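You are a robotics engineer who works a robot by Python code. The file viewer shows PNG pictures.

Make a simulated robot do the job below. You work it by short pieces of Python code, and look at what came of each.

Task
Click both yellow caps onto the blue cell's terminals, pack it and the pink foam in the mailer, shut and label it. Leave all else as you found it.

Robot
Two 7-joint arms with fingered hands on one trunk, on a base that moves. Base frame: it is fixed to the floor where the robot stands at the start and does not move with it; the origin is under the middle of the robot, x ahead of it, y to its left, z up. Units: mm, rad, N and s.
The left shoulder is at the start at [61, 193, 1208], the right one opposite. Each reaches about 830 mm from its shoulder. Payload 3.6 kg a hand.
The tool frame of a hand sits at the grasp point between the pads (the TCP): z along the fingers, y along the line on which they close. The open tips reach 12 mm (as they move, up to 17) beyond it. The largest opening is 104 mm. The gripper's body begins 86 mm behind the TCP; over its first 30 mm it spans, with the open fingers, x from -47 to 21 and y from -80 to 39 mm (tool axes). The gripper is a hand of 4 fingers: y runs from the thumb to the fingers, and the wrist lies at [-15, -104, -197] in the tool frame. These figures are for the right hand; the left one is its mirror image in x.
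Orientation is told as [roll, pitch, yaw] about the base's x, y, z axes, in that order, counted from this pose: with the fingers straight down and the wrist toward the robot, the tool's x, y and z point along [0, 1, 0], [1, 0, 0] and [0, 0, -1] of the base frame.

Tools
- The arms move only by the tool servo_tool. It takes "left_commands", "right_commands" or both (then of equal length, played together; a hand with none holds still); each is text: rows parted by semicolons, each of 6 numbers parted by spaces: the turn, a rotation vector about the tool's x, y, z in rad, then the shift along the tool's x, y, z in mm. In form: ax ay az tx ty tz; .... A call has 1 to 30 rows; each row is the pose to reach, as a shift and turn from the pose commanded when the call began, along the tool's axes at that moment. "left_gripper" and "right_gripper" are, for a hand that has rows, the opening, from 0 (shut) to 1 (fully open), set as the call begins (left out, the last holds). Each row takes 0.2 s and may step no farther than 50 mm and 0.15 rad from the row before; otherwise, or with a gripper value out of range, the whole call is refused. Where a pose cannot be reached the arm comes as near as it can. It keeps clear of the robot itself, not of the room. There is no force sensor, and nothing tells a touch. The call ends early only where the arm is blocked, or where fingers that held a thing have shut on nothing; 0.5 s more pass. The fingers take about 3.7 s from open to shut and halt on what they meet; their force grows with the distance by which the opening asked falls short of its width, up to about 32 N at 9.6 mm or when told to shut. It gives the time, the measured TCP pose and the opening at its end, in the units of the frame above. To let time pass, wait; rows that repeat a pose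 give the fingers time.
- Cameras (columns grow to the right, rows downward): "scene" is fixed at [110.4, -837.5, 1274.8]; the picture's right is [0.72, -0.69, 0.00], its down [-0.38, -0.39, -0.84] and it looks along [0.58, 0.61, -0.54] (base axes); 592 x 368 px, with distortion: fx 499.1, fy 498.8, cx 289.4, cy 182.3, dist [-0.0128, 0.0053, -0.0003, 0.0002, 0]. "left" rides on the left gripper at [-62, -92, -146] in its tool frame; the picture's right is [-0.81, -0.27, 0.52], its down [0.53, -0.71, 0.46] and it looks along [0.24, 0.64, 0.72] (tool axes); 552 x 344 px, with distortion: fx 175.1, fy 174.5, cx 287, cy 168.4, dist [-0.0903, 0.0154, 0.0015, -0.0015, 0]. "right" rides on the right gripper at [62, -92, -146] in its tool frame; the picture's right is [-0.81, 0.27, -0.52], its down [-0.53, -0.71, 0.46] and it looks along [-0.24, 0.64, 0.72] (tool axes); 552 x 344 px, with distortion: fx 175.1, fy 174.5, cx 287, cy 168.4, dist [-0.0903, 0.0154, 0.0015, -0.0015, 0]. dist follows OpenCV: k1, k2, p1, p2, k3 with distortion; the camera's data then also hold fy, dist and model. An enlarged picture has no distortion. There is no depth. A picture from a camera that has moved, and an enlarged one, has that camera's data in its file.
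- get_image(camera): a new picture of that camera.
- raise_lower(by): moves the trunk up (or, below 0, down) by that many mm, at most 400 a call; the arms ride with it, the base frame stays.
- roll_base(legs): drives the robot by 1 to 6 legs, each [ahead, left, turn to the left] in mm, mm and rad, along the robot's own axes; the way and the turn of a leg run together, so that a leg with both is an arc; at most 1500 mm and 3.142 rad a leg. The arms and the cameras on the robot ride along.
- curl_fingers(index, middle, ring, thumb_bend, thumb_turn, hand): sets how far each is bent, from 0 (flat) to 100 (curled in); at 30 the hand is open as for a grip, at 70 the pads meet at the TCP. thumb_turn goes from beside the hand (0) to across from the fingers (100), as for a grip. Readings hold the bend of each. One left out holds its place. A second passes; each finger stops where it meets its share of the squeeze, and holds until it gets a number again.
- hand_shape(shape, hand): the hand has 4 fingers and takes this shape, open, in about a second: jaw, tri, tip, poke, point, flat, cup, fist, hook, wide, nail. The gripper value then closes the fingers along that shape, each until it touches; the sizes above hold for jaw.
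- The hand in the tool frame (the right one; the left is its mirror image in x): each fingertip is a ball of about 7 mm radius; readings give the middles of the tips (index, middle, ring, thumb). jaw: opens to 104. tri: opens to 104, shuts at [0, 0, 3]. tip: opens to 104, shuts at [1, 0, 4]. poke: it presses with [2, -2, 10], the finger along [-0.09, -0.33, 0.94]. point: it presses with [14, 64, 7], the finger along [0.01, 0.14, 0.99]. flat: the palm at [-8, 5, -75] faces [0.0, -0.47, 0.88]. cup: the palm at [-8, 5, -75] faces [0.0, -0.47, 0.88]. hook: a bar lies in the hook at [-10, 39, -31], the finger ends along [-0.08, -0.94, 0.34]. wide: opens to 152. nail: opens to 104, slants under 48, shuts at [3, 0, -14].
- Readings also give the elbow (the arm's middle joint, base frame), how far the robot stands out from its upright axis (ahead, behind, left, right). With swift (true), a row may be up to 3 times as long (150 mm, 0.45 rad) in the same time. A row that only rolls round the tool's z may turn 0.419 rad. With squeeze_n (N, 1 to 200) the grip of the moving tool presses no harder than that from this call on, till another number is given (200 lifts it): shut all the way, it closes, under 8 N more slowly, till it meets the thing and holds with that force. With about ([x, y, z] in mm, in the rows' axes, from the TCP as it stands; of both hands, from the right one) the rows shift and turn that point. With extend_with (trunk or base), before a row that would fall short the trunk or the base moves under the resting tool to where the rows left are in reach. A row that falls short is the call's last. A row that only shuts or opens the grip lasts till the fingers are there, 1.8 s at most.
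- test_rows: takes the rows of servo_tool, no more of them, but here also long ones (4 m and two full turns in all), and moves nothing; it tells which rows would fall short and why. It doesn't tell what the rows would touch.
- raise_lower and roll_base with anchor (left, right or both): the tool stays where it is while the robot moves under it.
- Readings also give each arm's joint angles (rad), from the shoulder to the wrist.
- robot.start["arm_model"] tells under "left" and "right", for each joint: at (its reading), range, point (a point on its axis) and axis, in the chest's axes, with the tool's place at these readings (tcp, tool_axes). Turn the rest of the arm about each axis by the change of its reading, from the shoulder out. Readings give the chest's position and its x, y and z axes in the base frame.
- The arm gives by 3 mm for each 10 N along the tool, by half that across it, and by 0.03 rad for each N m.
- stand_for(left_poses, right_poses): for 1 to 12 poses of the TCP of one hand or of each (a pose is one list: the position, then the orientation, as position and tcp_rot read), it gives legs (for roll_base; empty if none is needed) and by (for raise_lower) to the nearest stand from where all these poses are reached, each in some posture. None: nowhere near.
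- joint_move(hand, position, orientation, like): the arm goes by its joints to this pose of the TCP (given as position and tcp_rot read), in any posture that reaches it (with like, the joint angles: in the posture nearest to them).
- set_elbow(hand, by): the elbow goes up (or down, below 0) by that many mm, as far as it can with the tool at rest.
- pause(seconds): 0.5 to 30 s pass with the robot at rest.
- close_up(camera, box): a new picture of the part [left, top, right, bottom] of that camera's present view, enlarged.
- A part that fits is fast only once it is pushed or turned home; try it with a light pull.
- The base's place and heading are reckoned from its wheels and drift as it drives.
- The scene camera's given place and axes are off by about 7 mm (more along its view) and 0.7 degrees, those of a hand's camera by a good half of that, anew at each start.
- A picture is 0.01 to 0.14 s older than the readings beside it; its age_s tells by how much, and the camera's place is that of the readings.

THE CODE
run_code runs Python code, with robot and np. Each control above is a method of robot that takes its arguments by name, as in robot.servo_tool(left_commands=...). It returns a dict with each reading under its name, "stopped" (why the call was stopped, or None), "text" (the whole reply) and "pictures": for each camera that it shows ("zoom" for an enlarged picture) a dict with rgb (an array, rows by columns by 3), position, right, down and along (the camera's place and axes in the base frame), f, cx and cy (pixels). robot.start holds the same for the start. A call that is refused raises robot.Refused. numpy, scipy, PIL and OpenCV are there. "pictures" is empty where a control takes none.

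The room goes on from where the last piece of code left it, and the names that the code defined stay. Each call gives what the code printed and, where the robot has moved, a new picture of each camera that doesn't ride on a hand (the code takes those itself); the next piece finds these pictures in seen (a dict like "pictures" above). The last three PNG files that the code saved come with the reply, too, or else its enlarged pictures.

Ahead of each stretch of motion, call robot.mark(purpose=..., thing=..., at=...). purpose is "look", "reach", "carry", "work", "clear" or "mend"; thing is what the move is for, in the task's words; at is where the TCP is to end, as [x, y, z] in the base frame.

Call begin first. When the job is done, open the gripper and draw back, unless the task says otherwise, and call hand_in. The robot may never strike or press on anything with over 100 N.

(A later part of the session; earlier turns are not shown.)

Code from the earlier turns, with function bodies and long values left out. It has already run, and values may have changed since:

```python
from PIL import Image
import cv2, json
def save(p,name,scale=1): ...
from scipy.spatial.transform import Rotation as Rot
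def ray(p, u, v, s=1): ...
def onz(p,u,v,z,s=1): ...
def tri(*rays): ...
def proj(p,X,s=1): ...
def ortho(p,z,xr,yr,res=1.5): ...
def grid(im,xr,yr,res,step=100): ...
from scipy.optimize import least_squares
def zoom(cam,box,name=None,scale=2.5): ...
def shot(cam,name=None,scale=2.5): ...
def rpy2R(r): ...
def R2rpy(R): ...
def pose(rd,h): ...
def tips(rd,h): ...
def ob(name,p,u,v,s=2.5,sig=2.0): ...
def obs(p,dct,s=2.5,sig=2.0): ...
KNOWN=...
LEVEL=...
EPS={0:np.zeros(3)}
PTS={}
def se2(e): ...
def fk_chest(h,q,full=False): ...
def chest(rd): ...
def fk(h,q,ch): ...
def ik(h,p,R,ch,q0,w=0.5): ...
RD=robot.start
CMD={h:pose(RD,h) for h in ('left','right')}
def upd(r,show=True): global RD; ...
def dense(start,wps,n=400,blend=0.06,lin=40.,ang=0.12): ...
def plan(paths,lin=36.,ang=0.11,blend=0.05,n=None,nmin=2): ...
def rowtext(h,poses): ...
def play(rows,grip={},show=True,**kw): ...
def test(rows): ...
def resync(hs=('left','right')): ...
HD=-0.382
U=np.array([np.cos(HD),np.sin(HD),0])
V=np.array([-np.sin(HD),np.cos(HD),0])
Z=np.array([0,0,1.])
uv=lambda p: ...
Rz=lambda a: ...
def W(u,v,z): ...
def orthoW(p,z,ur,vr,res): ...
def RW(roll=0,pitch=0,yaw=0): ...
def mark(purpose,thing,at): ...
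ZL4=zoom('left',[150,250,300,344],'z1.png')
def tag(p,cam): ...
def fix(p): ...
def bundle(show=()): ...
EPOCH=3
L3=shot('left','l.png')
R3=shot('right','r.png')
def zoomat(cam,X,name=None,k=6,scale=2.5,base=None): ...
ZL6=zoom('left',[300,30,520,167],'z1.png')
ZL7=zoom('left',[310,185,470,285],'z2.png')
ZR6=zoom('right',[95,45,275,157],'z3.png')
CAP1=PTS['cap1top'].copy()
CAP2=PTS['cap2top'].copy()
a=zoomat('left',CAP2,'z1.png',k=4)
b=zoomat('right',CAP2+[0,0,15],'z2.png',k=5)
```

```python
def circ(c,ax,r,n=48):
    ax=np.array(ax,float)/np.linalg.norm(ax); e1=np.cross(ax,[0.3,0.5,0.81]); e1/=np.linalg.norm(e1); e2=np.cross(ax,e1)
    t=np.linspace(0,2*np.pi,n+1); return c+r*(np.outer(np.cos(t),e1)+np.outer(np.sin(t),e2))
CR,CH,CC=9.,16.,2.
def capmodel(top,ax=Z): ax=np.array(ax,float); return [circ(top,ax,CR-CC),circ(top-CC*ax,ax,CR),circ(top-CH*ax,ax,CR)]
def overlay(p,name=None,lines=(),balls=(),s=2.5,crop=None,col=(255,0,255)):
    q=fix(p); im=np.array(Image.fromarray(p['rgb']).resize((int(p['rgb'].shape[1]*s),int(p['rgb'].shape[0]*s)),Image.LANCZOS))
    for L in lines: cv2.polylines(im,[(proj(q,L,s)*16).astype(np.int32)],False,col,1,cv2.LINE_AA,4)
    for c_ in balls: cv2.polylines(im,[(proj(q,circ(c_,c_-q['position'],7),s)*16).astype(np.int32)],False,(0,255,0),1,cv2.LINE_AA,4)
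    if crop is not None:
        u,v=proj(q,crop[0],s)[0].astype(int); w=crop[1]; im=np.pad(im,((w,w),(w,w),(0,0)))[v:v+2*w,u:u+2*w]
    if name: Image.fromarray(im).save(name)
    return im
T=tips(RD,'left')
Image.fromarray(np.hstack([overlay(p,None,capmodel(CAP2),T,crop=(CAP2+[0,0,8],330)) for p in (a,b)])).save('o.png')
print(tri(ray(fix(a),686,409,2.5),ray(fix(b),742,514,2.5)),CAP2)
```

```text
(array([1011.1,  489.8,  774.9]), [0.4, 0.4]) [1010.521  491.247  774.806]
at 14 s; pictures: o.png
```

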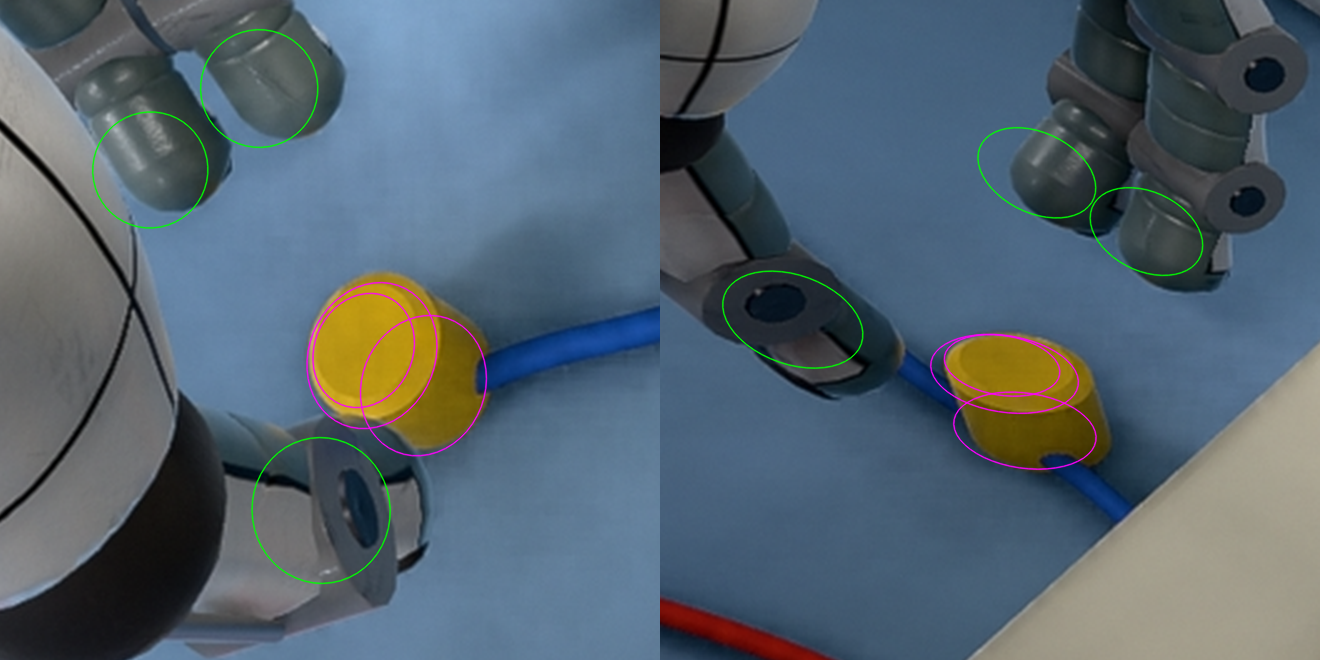

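```python
for i,(pa,pb) in {0:((604,150),(897,398)),1:((490,221),(790,335)),3:((680,565),(568,502))}.items():
    x,e=tri(ray(fix(a),*pa,2.5),ray(fix(b),*pb,2.5)); x0,e0=tri(ray(a,*pa,2.5),ray(b,*pb,2.5)); print(i,uv(x-T[i]),e,'uncal',uv(x0-T[i]),e0)
print('cap uncal',tri(ray(a,686,409,2.5),ray(b,742,514,2.5)))
obs(a,dict(cap2top=(686,409)));obs(b,dict(cap2top=(742,514),tabL=(1162,727)))
obs(a,dict(l3index=(604,150),l3mid=(490,221)),sig=4);obs(b,dict(l3index=(897,398),l3mid=(790,335)),sig=4)
KNOWN.update(l3index=(T[0],3),l3mid=(T[1],3))
bundle(['cap1top','cap2top','boxFLb','l3index','l3mid']); print(T)
```

```text
0 [ 1.3 -2.4 -2.8] [0.4, 0.4] uncal [  7.1   3.4 -16.6] [0.7, 0.7]
1 [ 1.4 -2.9 -1. ] [0.1, 0.1] uncal [  8.2   4.4 -16. ] [0.5, 0.5]
3 [ 2.6 -1.9 -7.1] [0.5, 0.5] uncal [  6.    3.5 -19.6] [1.5, 1.5]
cap uncal (array([1017.2,  493.5,  761.4]), [1.2, 1.2])
cost 63.38499997965007
scene [ 0.434  0.991 -0.321] [ 7.22  -7.59  -0.281] sd [0.058 0.167 0.134] [2.517 1.288 3.118]
left [0.118 0.013 0.039] [-2.207 -3.358 -4.494] sd [0.13  0.127 0.129] [0.954 0.912 1.576]
right [ 0.101  0.173 -0.169] [ 1.215 -2.952 -6.554] sd [0.113 0.133 0.129] [1.316 0.971 1.405]
{0: array([-6.44 , -1.294, -0.012]), 1: array([-8.304, -2.475, -0.005]), 2: array([-3.657,  1.113, -0.005]), 3: array([0., 0., 0.])}
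outliers [('cap2top', 'right', array([ 2.6, -0.4])), ('tabL', 'right', array([-2.9,  0.1]))]
cap1top [1212.7  337.8  775.2] [999.4 765.5 775.2] [2.  1.5 1.5]
cap2top [1010.8  491.6  775.4] [754.7 832.9 775.4] [1.4 1.1 1.5]
boxFLb [ 463.3 -337.6  760.5] [ 555.7 -140.6  760.5] [3.1 3.  1.7]
l3index [1029.2  473.6  797.1] [778.5 823.1 797.1] [1.3 1.1 1.5]
l3mid [1035.3  489.5  797.5] [778.2 840.1 797.5] [1.1 1.1 1.2]
[[1029.723  474.893  798.555]
 [1035.274  491.208  797.841]
 [1013.136  517.48   857.022]
 [ 986.975  501.978  799.1  ]]
at 14 s; pictures: none, as the robot has not moved
```

```python
G2=W(754.3,832.8,774.5)
play(plan({'left':[(G2,RW())]},lin=10),show=False)
play({'left':[CMD['left']]*2},grip={'left':0},squeeze_n=12)
print(RD['left_fingertips'],RD['left_bend'])
a=zoomat('left',CAP2,k=5); b=zoomat('right',CAP2,k=6)
T=tips(RD,'left')
Image.fromarray(np.hstack([overlay(p,None,capmodel(CAP2),[],crop=(CAP2,350)) for p in (a,b)])).save('o.png')
```

```text
left [1008.3  490.5  773.9] [ 0.003  0.    -0.386] gap 8.8 err [-2.1 -1.1 -0.6] [ 0.003 -0.001 -0.004] q [ 0.87  0.25 -1.11  1.83 -0.08 -1.52  1.13]
right [788.8 230.  964.8] [ 0.     0.001 -0.395] gap 102.1 err [-1.1 -0.2 -1.1] [ 0.002 -0.001 -0.   ] q [-0.42  1.    0.88  2.5   1.02 -1.25  0.47]
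t 17.1 chest [659.0, 667.2, 1215.7]
[[-8.7, 9.3, 3.9], [8.7, 11.1, 4.0], [25.4, -6.5, -62.3], [-0.9, -15.1, 2.8]] [68.0, 67.0, 100.0, 65.0, 100.0]
at 17 s; pictures: scene, o.png
```

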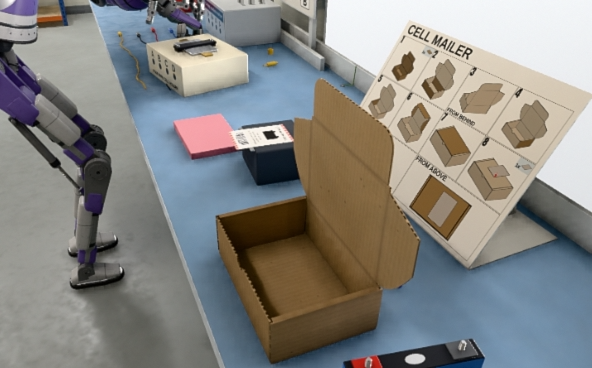

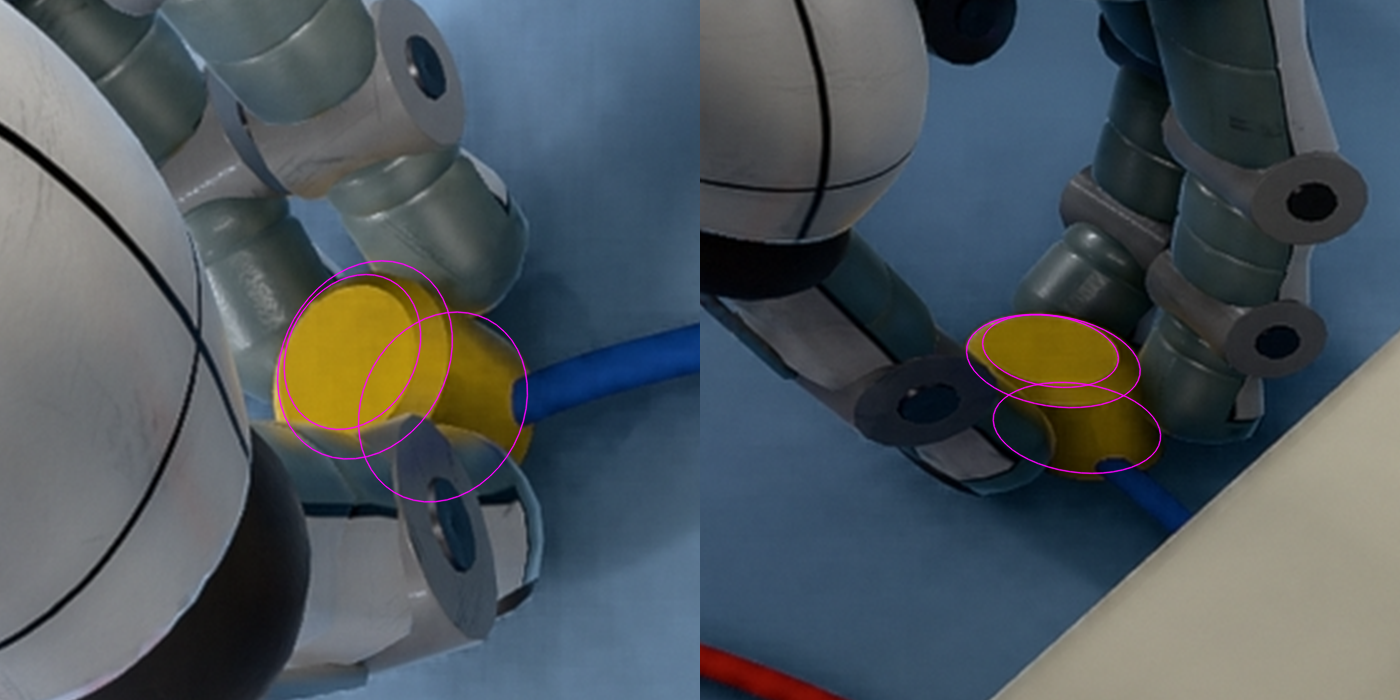

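```python
CAP1=PTS['cap1top'].copy()
mark('reach','second yellow cap',CAP1)
Lp=plan({'left':[(G2+[0,0,110],RW()),(W(680,1000,960),RW())]},n=18)['left']
Rp=plan({'right':[(CAP1+[0,0,150]-25*U-15*V,RW(yaw=0.2)),(CAP1+[0,0,75],RW(yaw=0.2)),(CAP1+[0,0,28],RW(yaw=0.2))]},n=22)['right']
rows={'left':Lp+[Lp[-1]]*10,'right':[CMD['right']]*6+Rp}
r=test(rows)
if 'every row is in reach' in r['text']:
    play(rows,grip={'right':0.33})
    print(RD['right_fingertips'],RD['left_fingertips'])
    a=zoomat('right',CAP1,k=5); b=zoomat('scene',CAP1,k=6); c2=zoomat('left',CAP1,k=6)
    T=tips(RD,'right')
    Image.fromarray(np.hstack([overlay(a,None,capmodel(CAP1),T,crop=(CAP1+[0,0,8],300)),overlay(b,None,capmodel(CAP1),T,s=4,crop=(CAP1+[0,0,8],300)),overlay(c2,None,capmodel(CAP1),T,s=4,crop=(CAP1+[0,0,8],300))])).save('o.png')
```

```text
left hand would fall short: row 14, 15, 16, 17, 18, 19, 20, 21, 22, 23, 24, 25, 26, 27, 28 (row 14: joint 4, 6 at its end (1 is at the shoulder); short by 12.0 mm and 0.0 rad; the last pose is in reach with the trunk moved by -250.0 mm; with extend_with the robot looks for a place from which the rows are in reach)
left fingertips at the last pose, as now bent (base frame): [[1007.0, 662.0, 956.0], [1016.0, 678.0, 956.0], [1005.0, 700.0, 1022.0], [988.0, 679.0, 957.0]]
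right fingertips at the last pose, as now bent (base frame): [[1270.0, 335.0, 800.0], [1268.0, 318.0, 799.0], [1200.0, 314.0, 858.0], [1153.0, 348.0, 801.0]]
at 17 s; pictures: scene
```

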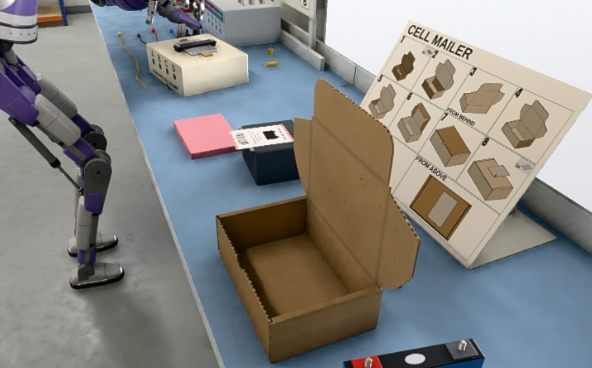

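```python
Lp=plan({'left':[(G2+[0,0,90],RW()),(W(765,985,910),RW(pitch=-0.2))]},n=16)['left']
rows={'left':Lp+[Lp[-1]]*12,'right':[CMD['right']]*6+Rp}
r=test(rows)
if 'every row is in reach' in r['text']:
    play(rows,grip={'right':0.33})
    print(RD['right_fingertips'],RD['left_fingertips'])
    a=zoomat('right',CAP1,k=5); b=zoomat('scene',CAP1,k=6); c2=zoomat('left',CAP1,k=6)
    T=tips(RD,'right')
    Image.fromarray(np.hstack([overlay(a,None,capmodel(CAP1),T,crop=(CAP1+[0,0,8],300)),overlay(b,None,capmodel(CAP1),T,s=4,crop=(CAP1+[0,0,8],300)),overlay(c2,None,capmodel(CAP1),T,s=4,crop=(CAP1+[0,0,8],300))])).save('o.png')
```

```text
every row is in reach
left fingertips at the last pose, as now bent (base frame): [[1081.0, 617.0, 908.0], [1090.0, 632.0, 909.0], [1067.0, 659.0, 970.0], [1062.0, 633.0, 905.0]]
right fingertips at the last pose, as now bent (base frame): [[1270.0, 335.0, 800.0], [1268.0, 318.0, 799.0], [1200.0, 314.0, 858.0], [1153.0, 348.0, 801.0]]
left [1074.4  628.5  909.8] [ 0.    -0.201 -0.382] gap 6.8 err [-2.6 -0.3 -0.2] [-0.    -0.001  0.   ] q [ 0.83  0.72 -0.81  2.39  0.09 -1.58  1.03]
right [1212.2  337.4  804.8] [ 0.    -0.004 -0.181] gap 32.7 err [-0.5 -0.4  1.6] [-0.001 -0.004  0.001] q [ 1.29  0.19 -0.74  0.93  0.49 -0.94  0.26]
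t 23.5 chest [661.5, 666.9, 1215.8]
[[8.3, 24.0, 3.6], [-9.0, 23.8, 5.0], [-25.2, -7.2, -56.0], [0.3, -25.2, 3.1]] [[-9.2, 10.2, 4.3], [9.4, 10.4, 5.3], [24.7, -4.0, -64.8], [1.3, -15.3, 2.2]]
at 24 s; pictures: scene, o.png
```

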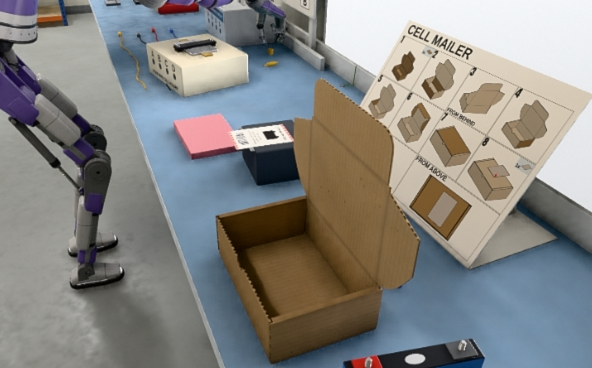

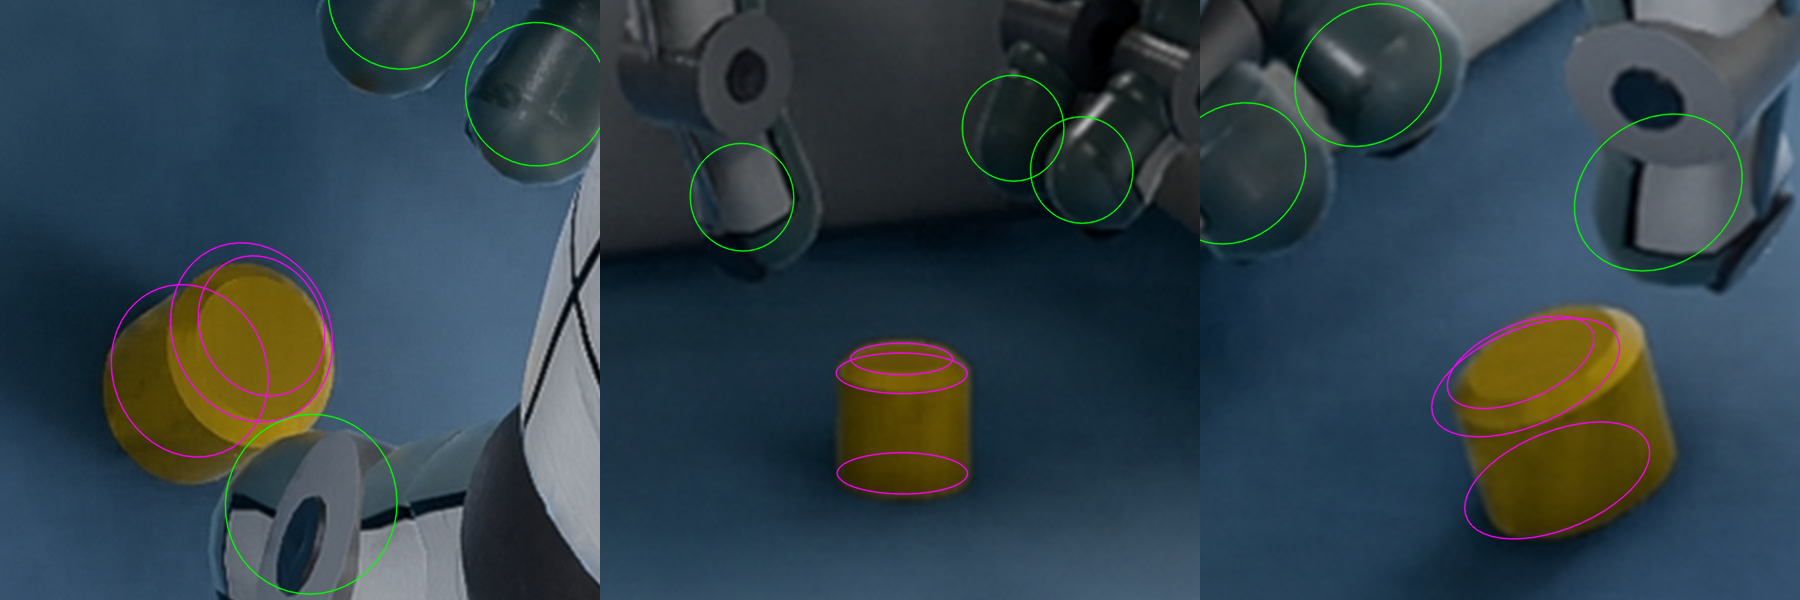

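```python
G1=np.array([*(CAP1-0.8*U)[:2],774.0])
play(plan({'right':[(G1,RW(yaw=0.2))]},lin=10),show=False)
play({'right':[CMD['right']]*2},grip={'right':0},squeeze_n=12)
print(RD['right_fingertips'],RD['left_fingertips'])
a=zoomat('right',CAP1,k=5); b=zoomat('scene',CAP1,k=6); pl,Rl=pose(RD,'left'); c2=zoomat('left',pl,k=5)
Image.fromarray(np.hstack([overlay(a,None,capmodel(CAP1),crop=(CAP1,280)),overlay(b,None,capmodel(CAP1),s=4,crop=(CAP1,280)),overlay(c2,None,capmodel(pl+Rl@[1,0,-1],-Rl[:,2]),crop=(pl,280))])).save('o.png')
```

```text
left [1074.4  628.5  909.9] [ 0.    -0.201 -0.382] gap 8.0 err [-2.6 -0.3 -0.1] [-0.    -0.001  0.   ] q [ 0.83  0.72 -0.81  2.39  0.09 -1.58  1.03]
right [1210.1  337.   773.5] [-0.002 -0.004 -0.181] gap 11.3 err [-1.9 -1.1 -0.5] [-0.003 -0.004  0.001] q [ 1.28  0.16 -0.74  0.82  0.48 -0.85  0.24]
t 27.0 chest [661.4, 666.9, 1215.9]
[[8.2, 9.7, 3.6], [-9.4, 9.6, 2.8], [-24.5, -6.7, -62.7], [-0.4, -16.1, 3.3]] [[-9.2, 10.2, 4.3], [8.8, 9.8, 4.5], [24.7, -4.0, -64.8], [-1.3, -14.7, 3.3]]
at 27 s; pictures: scene, o.png
```

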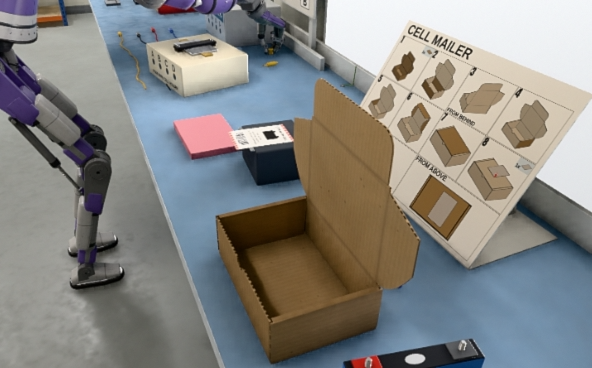

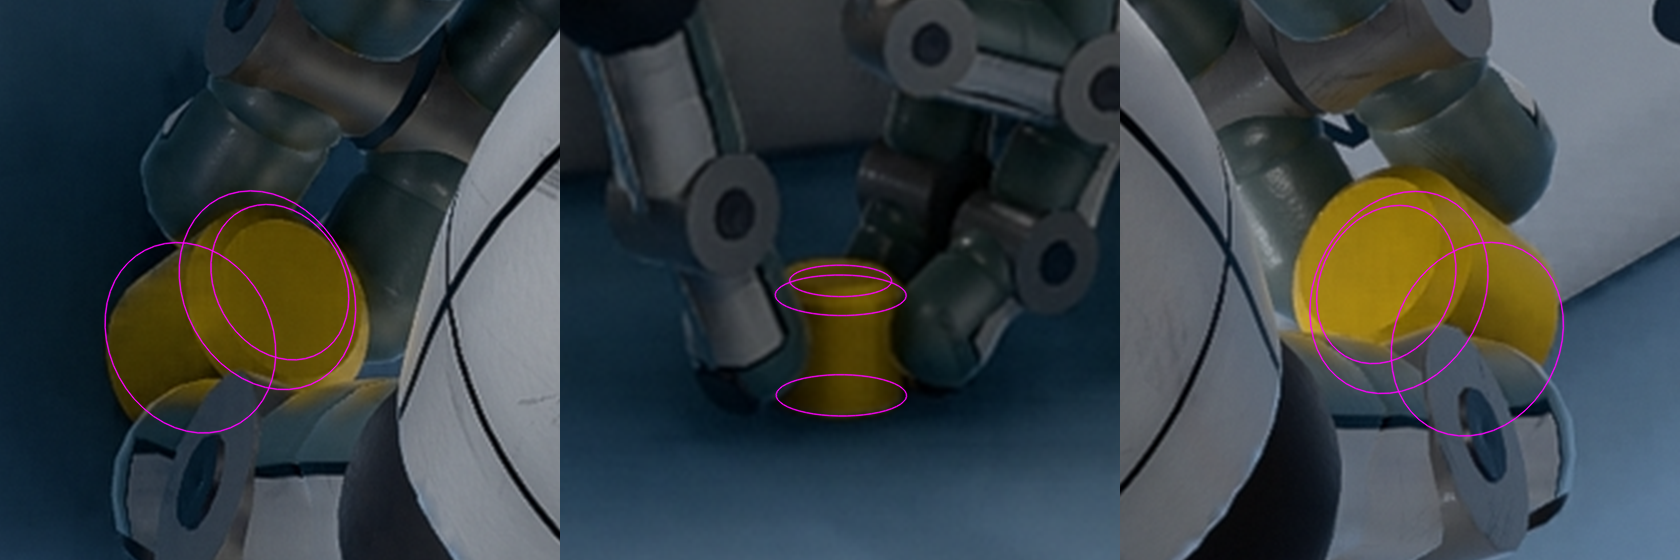

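```python
mark('carry','yellow caps',W(730,-485,900))
rows=plan({'right':[(G1+[0,0,150]-15*U,RW(yaw=0.2)),(W(700,610,935),RW(pitch=-0.1,yaw=0.2))]})
r=test(rows)
if 'every row is in reach' in r['text']:
    play(rows)
    def goto(u,v,hd=HD):
        global EPOCH
        x,y,h=RD['robot x, y, heading']; d=Rz(-h)@(W(u,v,0)-[x,y,0])
        r=robot.roll_base(legs=[[float(d[0]),float(d[1]),0.0]]); upd(r,False); resync(); upd(r); print(r['robot x, y, heading'],uv(np.array(r['robot x, y, heading'])))
        EPOCH+=1; EPS[EPOCH]=np.zeros(3)
    if RD['right_finger_gap']>4 and not RD['stopped']:
        goto(178,-285)
        L4=shot('left','l.png',2); R4=shot('right','r.png',2)
```

```text
every row is in reach
right fingertips at the last pose, as now bent (base frame): [[887.0, 310.0, 932.0], [883.0, 294.0, 933.0], [858.0, 282.0, 996.0], [860.0, 307.0, 930.0]]
left [1075.2  628.   909.8] [-0.001 -0.201 -0.382] gap 7.9 err [-1.8 -0.8 -0.2] [-0.001 -0.001 -0.   ] q [ 0.83  0.72 -0.81  2.39  0.09 -1.58  1.03]
right [875.3 303.9 934.2] [ 0.002 -0.098 -0.186] gap 9.9 err [-1.6 -1.2 -0.8] [ 0.002  0.002 -0.004] q [ 0.03  1.32  0.1   2.51  0.68 -1.01  0.81]
t 30.9 chest [661.3, 666.9, 1216.3]
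left [ 506.3 -392.7  910.2] [ 0.    -0.201 -0.392] gap 7.3 err [0. 0. 0.] [0. 0. 0.] q [ 0.83  0.72 -0.81  2.39  0.09 -1.58  1.03]
right [ 303.3 -715.1  933.3] [ 0.003 -0.098 -0.197] gap 9.0 err [0. 0. 0.] [0. 0. 0.] q [ 0.03  1.32  0.1   2.51  0.68 -1.01  0.81]
t 41.5 chest [92.1, -349.4, 1217.6]
[53.1, -332.1, -0.409] [ 173.1 -288.4   -0.4]
at 42 s; pictures: scene, l.png, r.png
```

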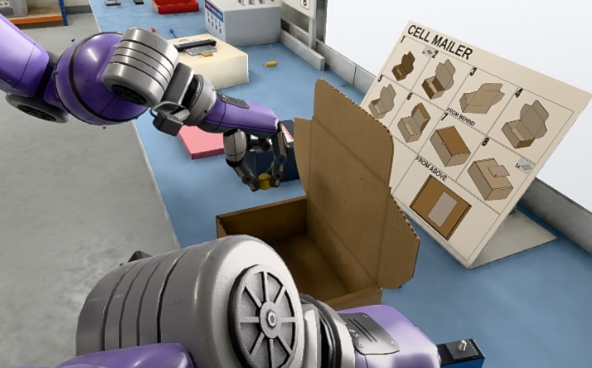

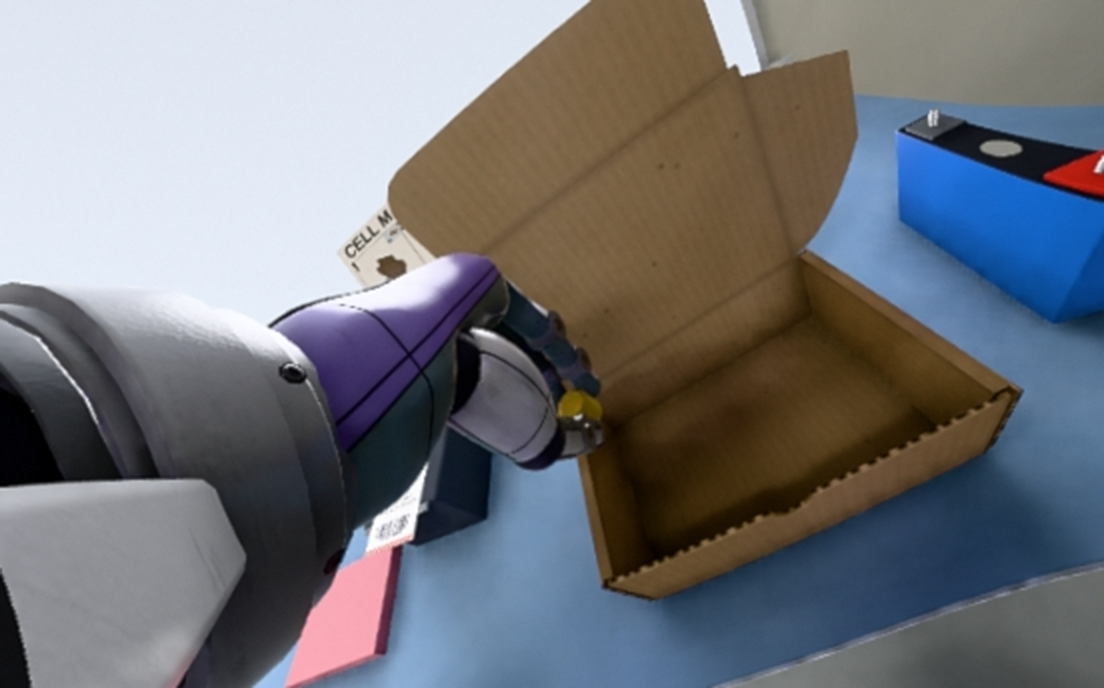

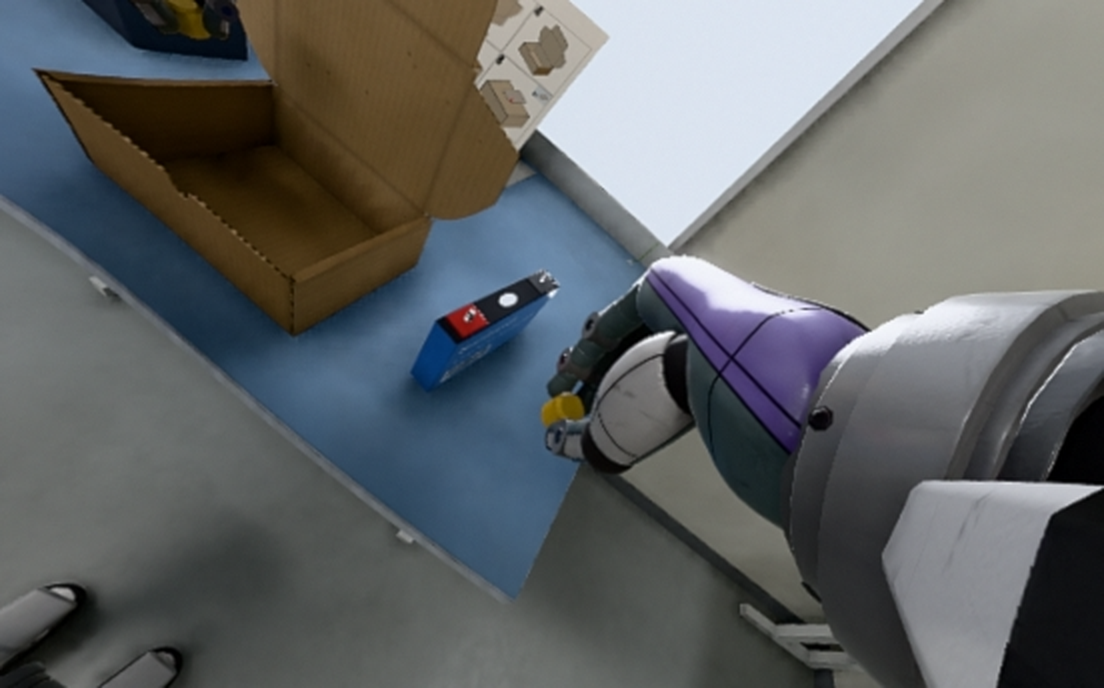

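```python
ZL8=zoom('left',[300,15,552,172],'z1.png')
ZR7=zoom('right',[190,128,305,200],'z2.png')
ZR8=zoom('right',[110,0,320,175],'z3.png')
```

```text
at 42 s; pictures: z1.png, z2.png, z3.png
```

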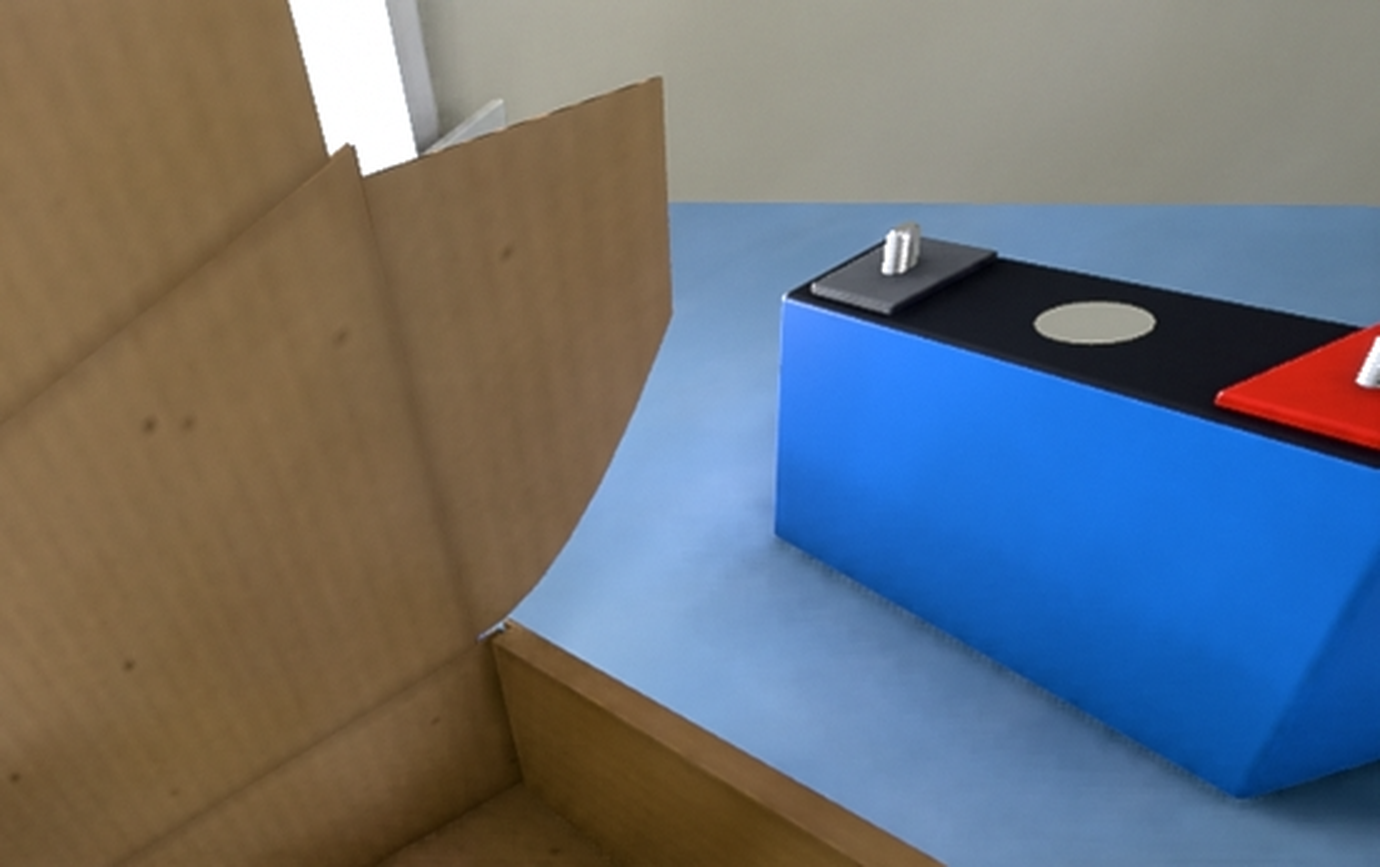

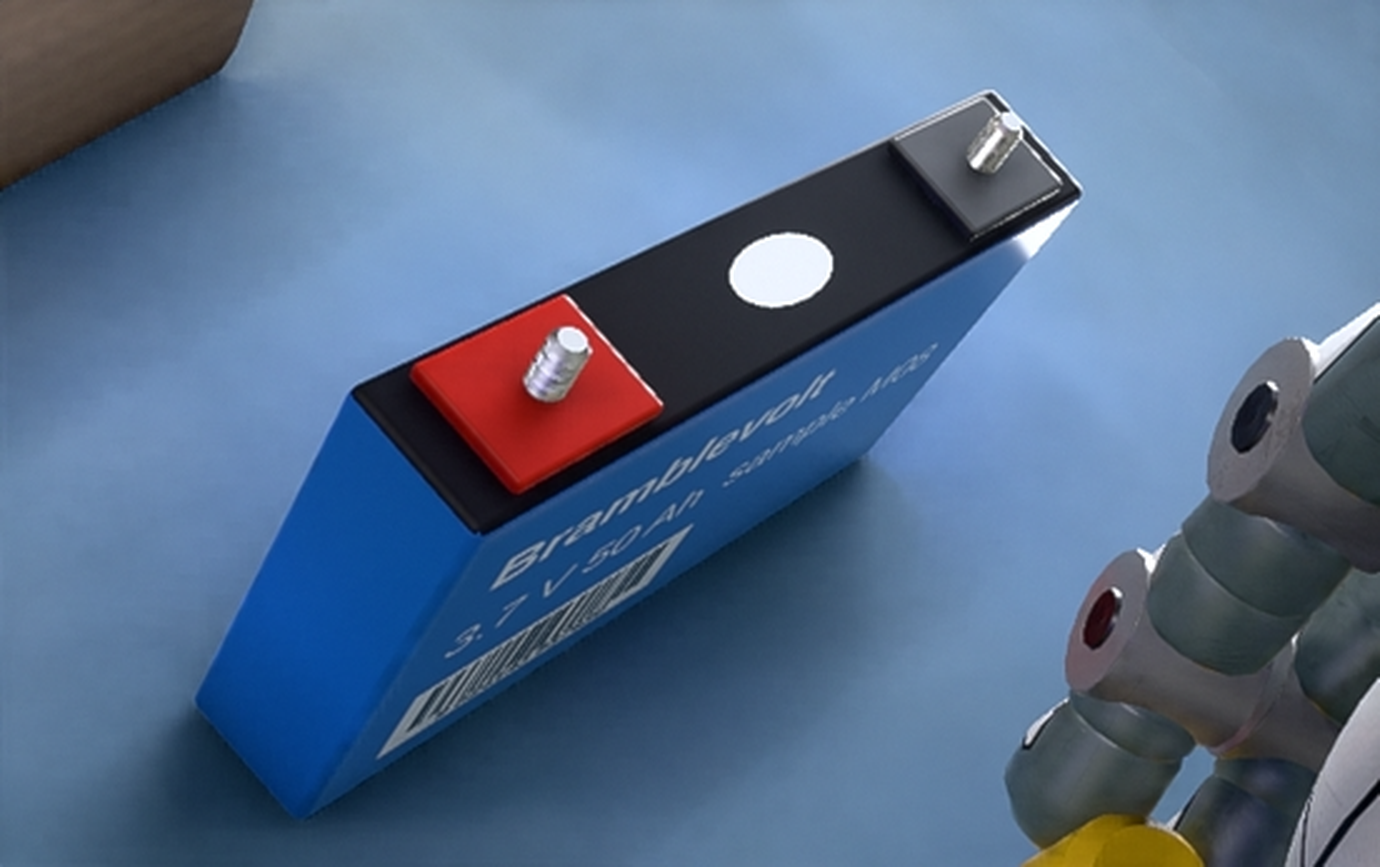

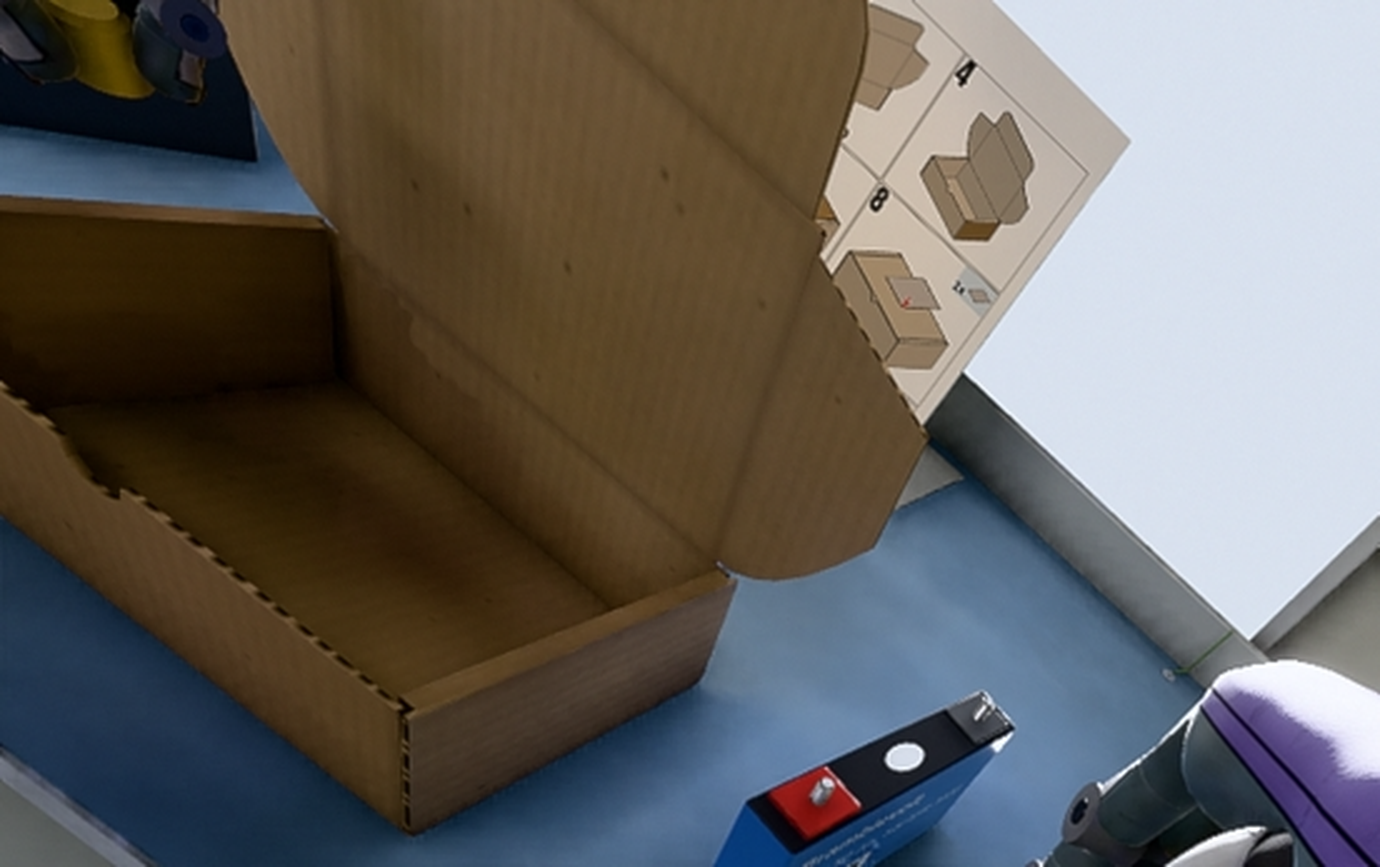

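```python
obs(ZL8,dict(s2=(15,778),s3=(129,665),s4=(150,425),s5=(188,424),s6=(340,337),spotR=(506,253),spotB2=(435,722),dustR=(661,77),lidTR=(352,146),vent=(1095,323),cellBLt=(784,298),cellBLb=(775,535),cellFLb=(1240,799),stud2=(906,227)))
obs(ZR7,dict(stud1=(572.5,339.5),stud2=(1010,122),vent=(781,270),cellFLt=(354,390),cellFRt=(481,535),cellBLt=(990,91),cellBRt=(1083,193),cellFLb=(194,704),cellFRb=(302,822),boxBRb=(220,73)))
obs(ZR8,dict(s1=(415,185),s2=(467,209),s3=(568,267),s4=(665,174),s5=(680,208),s6=(762,304),spotR=(838,400),spotL=(292,49),cardTRi=(1088,174),dustR=(926,437),boxFRt=(410,717),boxFRb=(411,834),boxBRt=(738,582),spotB=(440,376)))
SKIP={'floorBL'}
bundle(['stud1','stud2','vent','boxFLb','boxFRb','boxBRb','boxFLt','boxFRt','boxBRt','boxBLt','dustL','dustR','lidTR','cellFLb','cellFRb','cellBLb'])
pl,Rl=pose(RD,'left'); pr,Rr=pose(RD,'right')
a=zoomat('left',pl,k=5); b=zoomat('scene',pl,k=6); c2=zoomat('right',pr,k=5)
Image.fromarray(np.hstack([overlay(a,None,capmodel(pl+Rl@[1,0,-2],-Rl[:,2]),crop=(pl,280)),overlay(b,None,capmodel(pl+Rl@[1,0,-2],-Rl[:,2]),s=3,crop=(pl,280)),overlay(c2,None,capmodel(pr+Rr@[0,-1,-2],-Rr[:,2]),crop=(pr,280))])).save('o.png')
```

```text
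cost 81.36243714116358
scene [ 0.498  1.05  -0.368] [ 5.593 -6.6    3.633] sd [0.048 0.157 0.118] [2.359 1.071 2.928]
left [0.049 0.026 0.006] [-3.383 -3.088 -3.244] sd [0.12  0.123 0.121] [0.911 0.835 1.497]
right [ 0.194  0.174 -0.186] [-0.194 -2.564 -5.727] sd [0.103 0.106 0.12 ] [1.271 0.964 1.376]
{0: array([ 0.583, 11.223, -0.016]), 1: array([-0.707, 11.773, -0.011]), 2: array([ 3.613, 14.648, -0.009]), 3: array([ 7.164, 15.012, -0.005]), 4: array([0., 0., 0.])}
outliers [('cap2top', 'right', array([ 2.8, -1.1]))]
stud1 [ 399.2 -658.9  864.5] [ 616.1 -462.6  864.5] [1.3 1.  1.4]
stud2 [ 486.4 -715.7  864.5] [ 718.1 -482.8  864.5] [1.1 1.1 1.1]
vent [ 442.8 -687.4  851. ] [ 667.1 -472.8  851. ] [1.1 1.  1.1]
boxFLb [ 469.6 -325.7  759.6] [ 557.1 -127.2  759.6] [1.6 1.4 1.4]
boxFRb [ 381.  -536.6  760.8] [ 553.6 -355.9  760.8] [1.2 1.1 1.4]
boxBRb [ 519.3 -594.1  759.7] [ 703.4 -357.7  759.7] [1.4 1.  1.4]
boxFLt [ 469.  -323.9  831.3] [ 555.9 -125.7  831.3] [1.5 1.3 1.2]
boxFRt [ 380.2 -537.   832.5] [ 553.  -356.6  832.5] [1.1 1.  1.2]
boxBRt [ 519.6 -594.6  832. ] [ 703.8 -358.   832. ] [1.4 1.1 1.4]
boxBLt [ 606.2 -383.1  831.9] [ 705.3 -129.5  831.9] [1.9 1.7 1.5]
dustL [ 623.9 -336.1  948.2] [704.2 -79.3 948.2] [1.6 1.5 1.2]
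dustR [ 498.9 -640.   948.3] [ 701.5 -407.9  948.3] [1.1 1.  1.1]
lidTR [ 521.9 -582.3  976.9] [ 701.3 -345.8  976.9] [1.1 1.  1.1]
cellFLb [ 388.3 -636.9  759.8] [ 597.7 -446.2  759.8] [1.1 1.  1.3]
cellFRb [ 374.6 -658.7  759.9] [ 593.1 -471.6  759.9] [1.1 1.1 1.3]
cellBLb [ 511.5 -716.8  759.9] [ 741.8 -474.4  759.9] [1.2 1.2 1.3]
at 42 s; pictures: o.png
```

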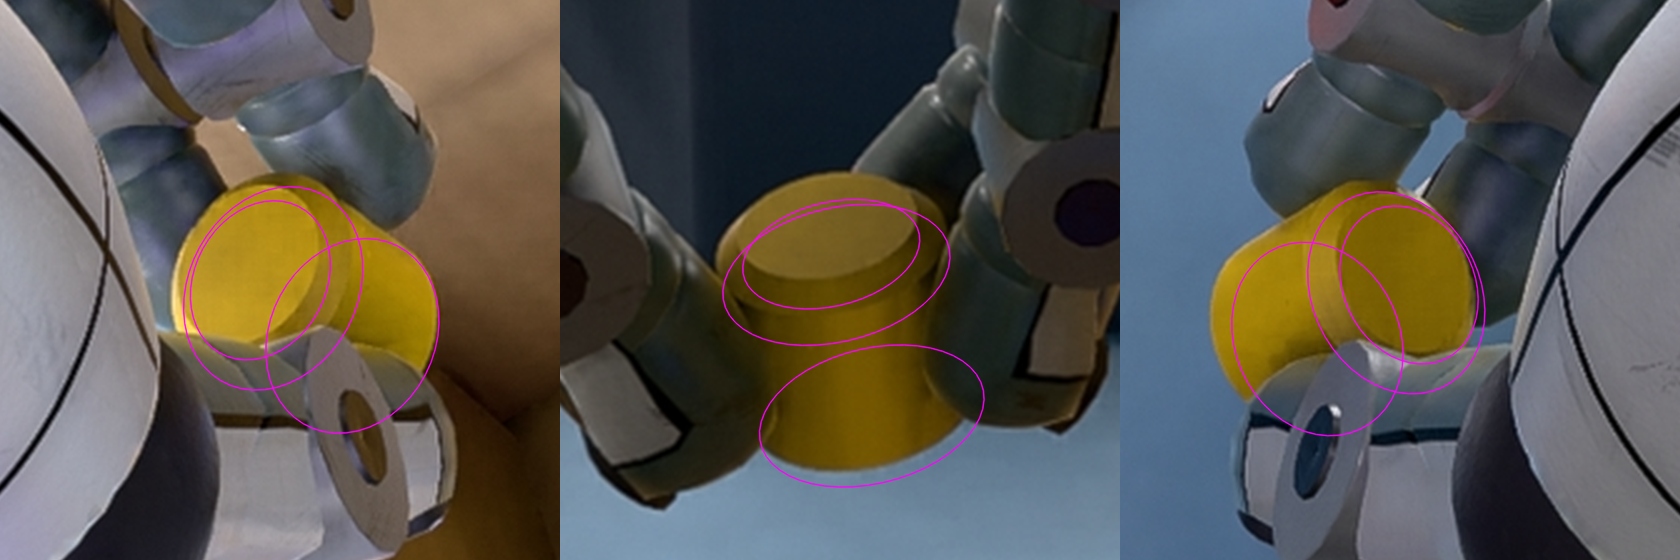

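```python
ST1=PTS['stud1'].copy(); ST2=PTS['stud2'].copy()
mark('carry','yellow cap onto the far terminal',ST2+[0,0,5])
rows=plan({'right':[(ST2+[0,0,60]-15*U,RW(yaw=-0.3)),(ST2+[0,0,23],RW(yaw=-0.3))]},lin=25)
r=test(rows)
if 'every row is in reach' in r['text']:
    play(rows)
    pr,Rr=pose(RD,'right'); X=ST2+[0,0,10]
    VV=[zoomat(cm,X,k=6) for cm in ('right','scene','left')]
    def studmodel(s): return [circ(s,Z,2.2),circ(s-[0,0,1],Z,3),circ(s-[0,0,11.5],Z,3)]
    Image.fromarray(np.hstack([overlay(p,None,capmodel(pr+Rr@[0,-1,-2],-Rr[:,2])+studmodel(ST2),crop=(X,290)) for p in VV])).save('o.png')
```

```text
every row is in reach
right fingertips at the last pose, as now bent (base frame): [[500.0, -715.0, 884.0], [488.0, -728.0, 884.0], [468.0, -732.0, 954.0], [473.0, -706.0, 885.0]]
left [ 506.4 -392.9  910.1] [ 0.    -0.201 -0.392] gap 7.8 err [ 0.1 -0.2 -0.1] [0. 0. 0.] q [ 0.83  0.72 -0.81  2.39  0.09 -1.58  1.03]
right [ 487.1 -715.   887.6] [ 0.     0.    -0.677] gap 9.5 err [0.7 0.7 0.1] [0.    0.    0.005] q [ 1.03  0.56 -0.66  1.86  0.3  -1.59  0.93]
t 44.2 chest [92.3, -349.5, 1217.4]
at 44 s; pictures: scene, o.png
```

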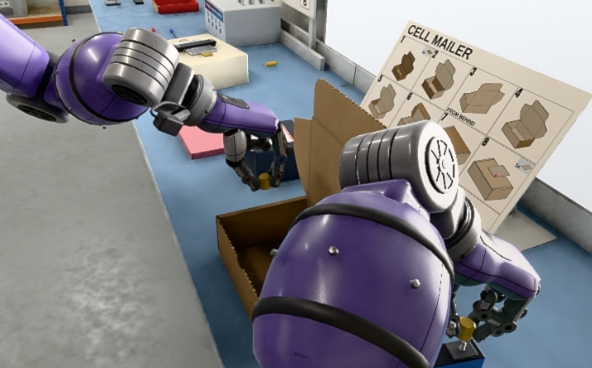

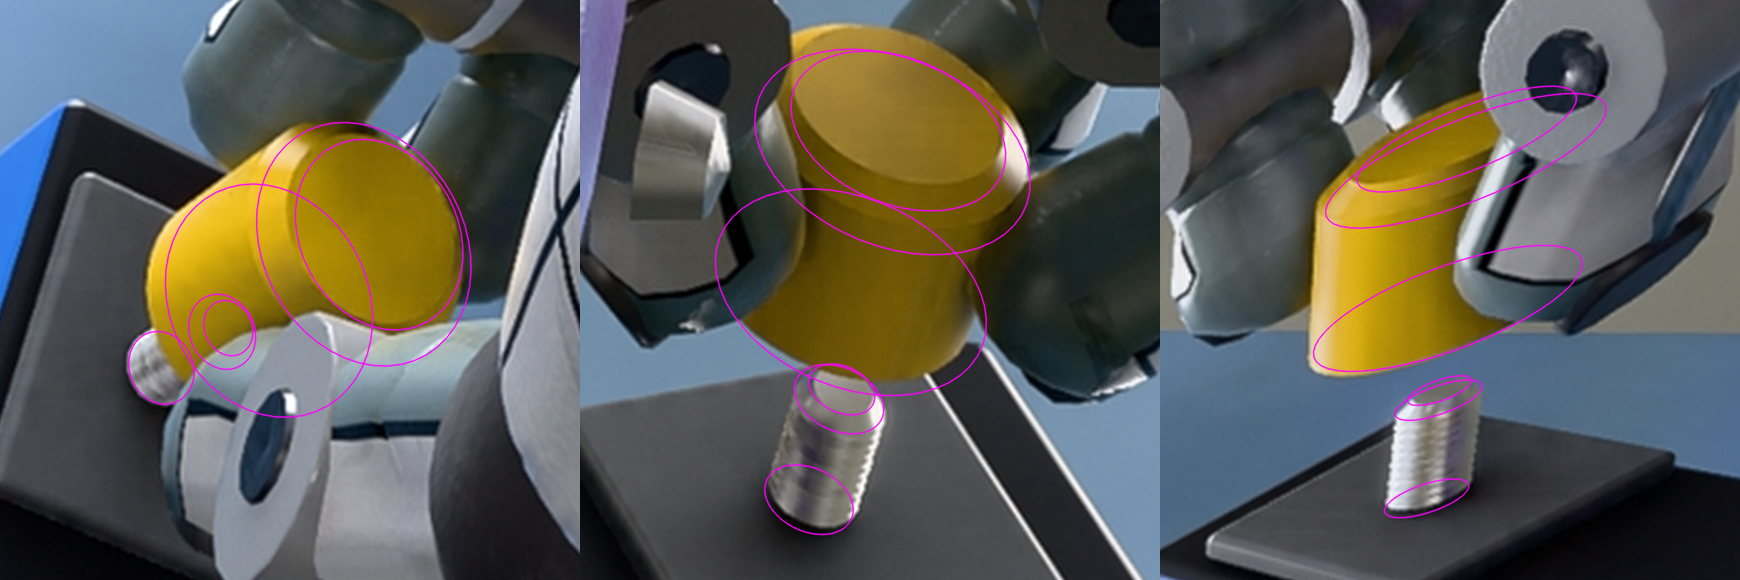

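```python
def fitcap(VV,X,w,pts,top0,ax0,free=False,s=2.5):
    Q=[fix(p) for p in VV]; off=[proj(q,X,s)[0].astype(int)-w-[2*w*i,0] for i,q in enumerate(Q)]
    def model(x):
        ax=Rot.from_rotvec([x[3],x[4],0]).as_matrix()@ax0; top=top0+x[:3]; r,h,c1,c2=(x[5:9]+[CR,CH,CC,CC]) if free else (CR,CH,CC,CC)
        return top,ax,{'top':circ(top,ax,r-c1,180),'cham':circ(top-c2*ax,ax,r,180),'bot':circ(top-h*ax,ax,r,180)},h
    def res(x):
        top,ax,M,h=model(x); out=[]
        for i,d in enumerate(pts):
            P={k:proj(Q[i],m,s).astype('f4') for k,m in M.items()}; P['side']=cv2.convexHull(np.vstack([P['cham'],P['bot']]))[:,0]
            for k,l in d.items():
                for u,v in l: out.append(cv2.pointPolygonTest(P[k],(float(u+off[i][0]),float(v+off[i][1])),True)/2)
        return np.array(out)
    n=9 if free else 5; sc=np.array([1,1,1,.05,.05,1,1,1,1])[:n]
    def jac(x): return np.stack([(res(x+np.eye(n)[i]*sc[i]*0.05)-res(x-np.eye(n)[i]*sc[i]*0.05))/(sc[i]*0.1) for i in range(n)],1)
    sol=least_squares(res,np.zeros(n),jac=jac,x_scale=sc,loss='soft_l1'); top,ax,M,h=model(sol.x)
    print('rms px',2*np.sqrt(np.mean(sol.fun**2)).round(2),sol.x[5:],'top',uv(top),'tilt u,v deg',np.degrees([ax@U,ax@V]).round(1),'bottom',uv(top-h*ax))
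    return top,ax
pts=[dict(top=[(291,208),(300,170),(325,142),(360,133),(400,146),(440,190),(460,250),(440,310),(320,290)],cham=[(249,215),(262,160),(290,130),(265,290)],bot=[(146,280),(152,245),(165,222),(155,340),(175,378)],side=[(200,195),(240,165)]),
dict(top=[(810,130),(870,172),(925,181),(975,168),(1000,130),(980,85),(930,43),(860,25)],cham=[(850,212),(930,228),(1000,210),(1026,165)],bot=[(745,315),(800,360),(880,382),(930,373),(965,345)]),
dict(top=[(1352,172),(1370,183),(1420,177),(1470,160),(1400,130),(1450,103),(1480,92)],cham=[(1316,210),(1350,222),(1420,209)],bot=[(1309,362),(1340,376),(1400,367),(1460,345),(1505,322)],side=[(1312,280)])]
top,ax=fitcap(VV,X,290,pts,pr+Rr@[0,-1,-2],-Rr[:,2],free=True)
print(uv(ST2))
CH=17
top,ax=fitcap(VV,X,290,pts,pr+Rr@[0,-1,-2],-Rr[:,2])
Image.fromarray(np.hstack([overlay(p,None,capmodel(top,ax)+studmodel(ST2),crop=(X,290)) for p in VV])).save('o.png')
```

```text
rms px 3.6 [ 0.408  0.783  0.378 -0.154] top [ 717.2 -480.4  891.2] tilt u,v deg [2.2 0.1] bottom [ 716.5 -480.4  874.4]
[ 718.1 -482.8  864.5]
rms px 4.0 [] top [ 717.4 -480.4  891. ] tilt u,v deg [ 1.2 -0.1] bottom [ 717.1 -480.4  874. ]
at 44 s; pictures: o.png
```

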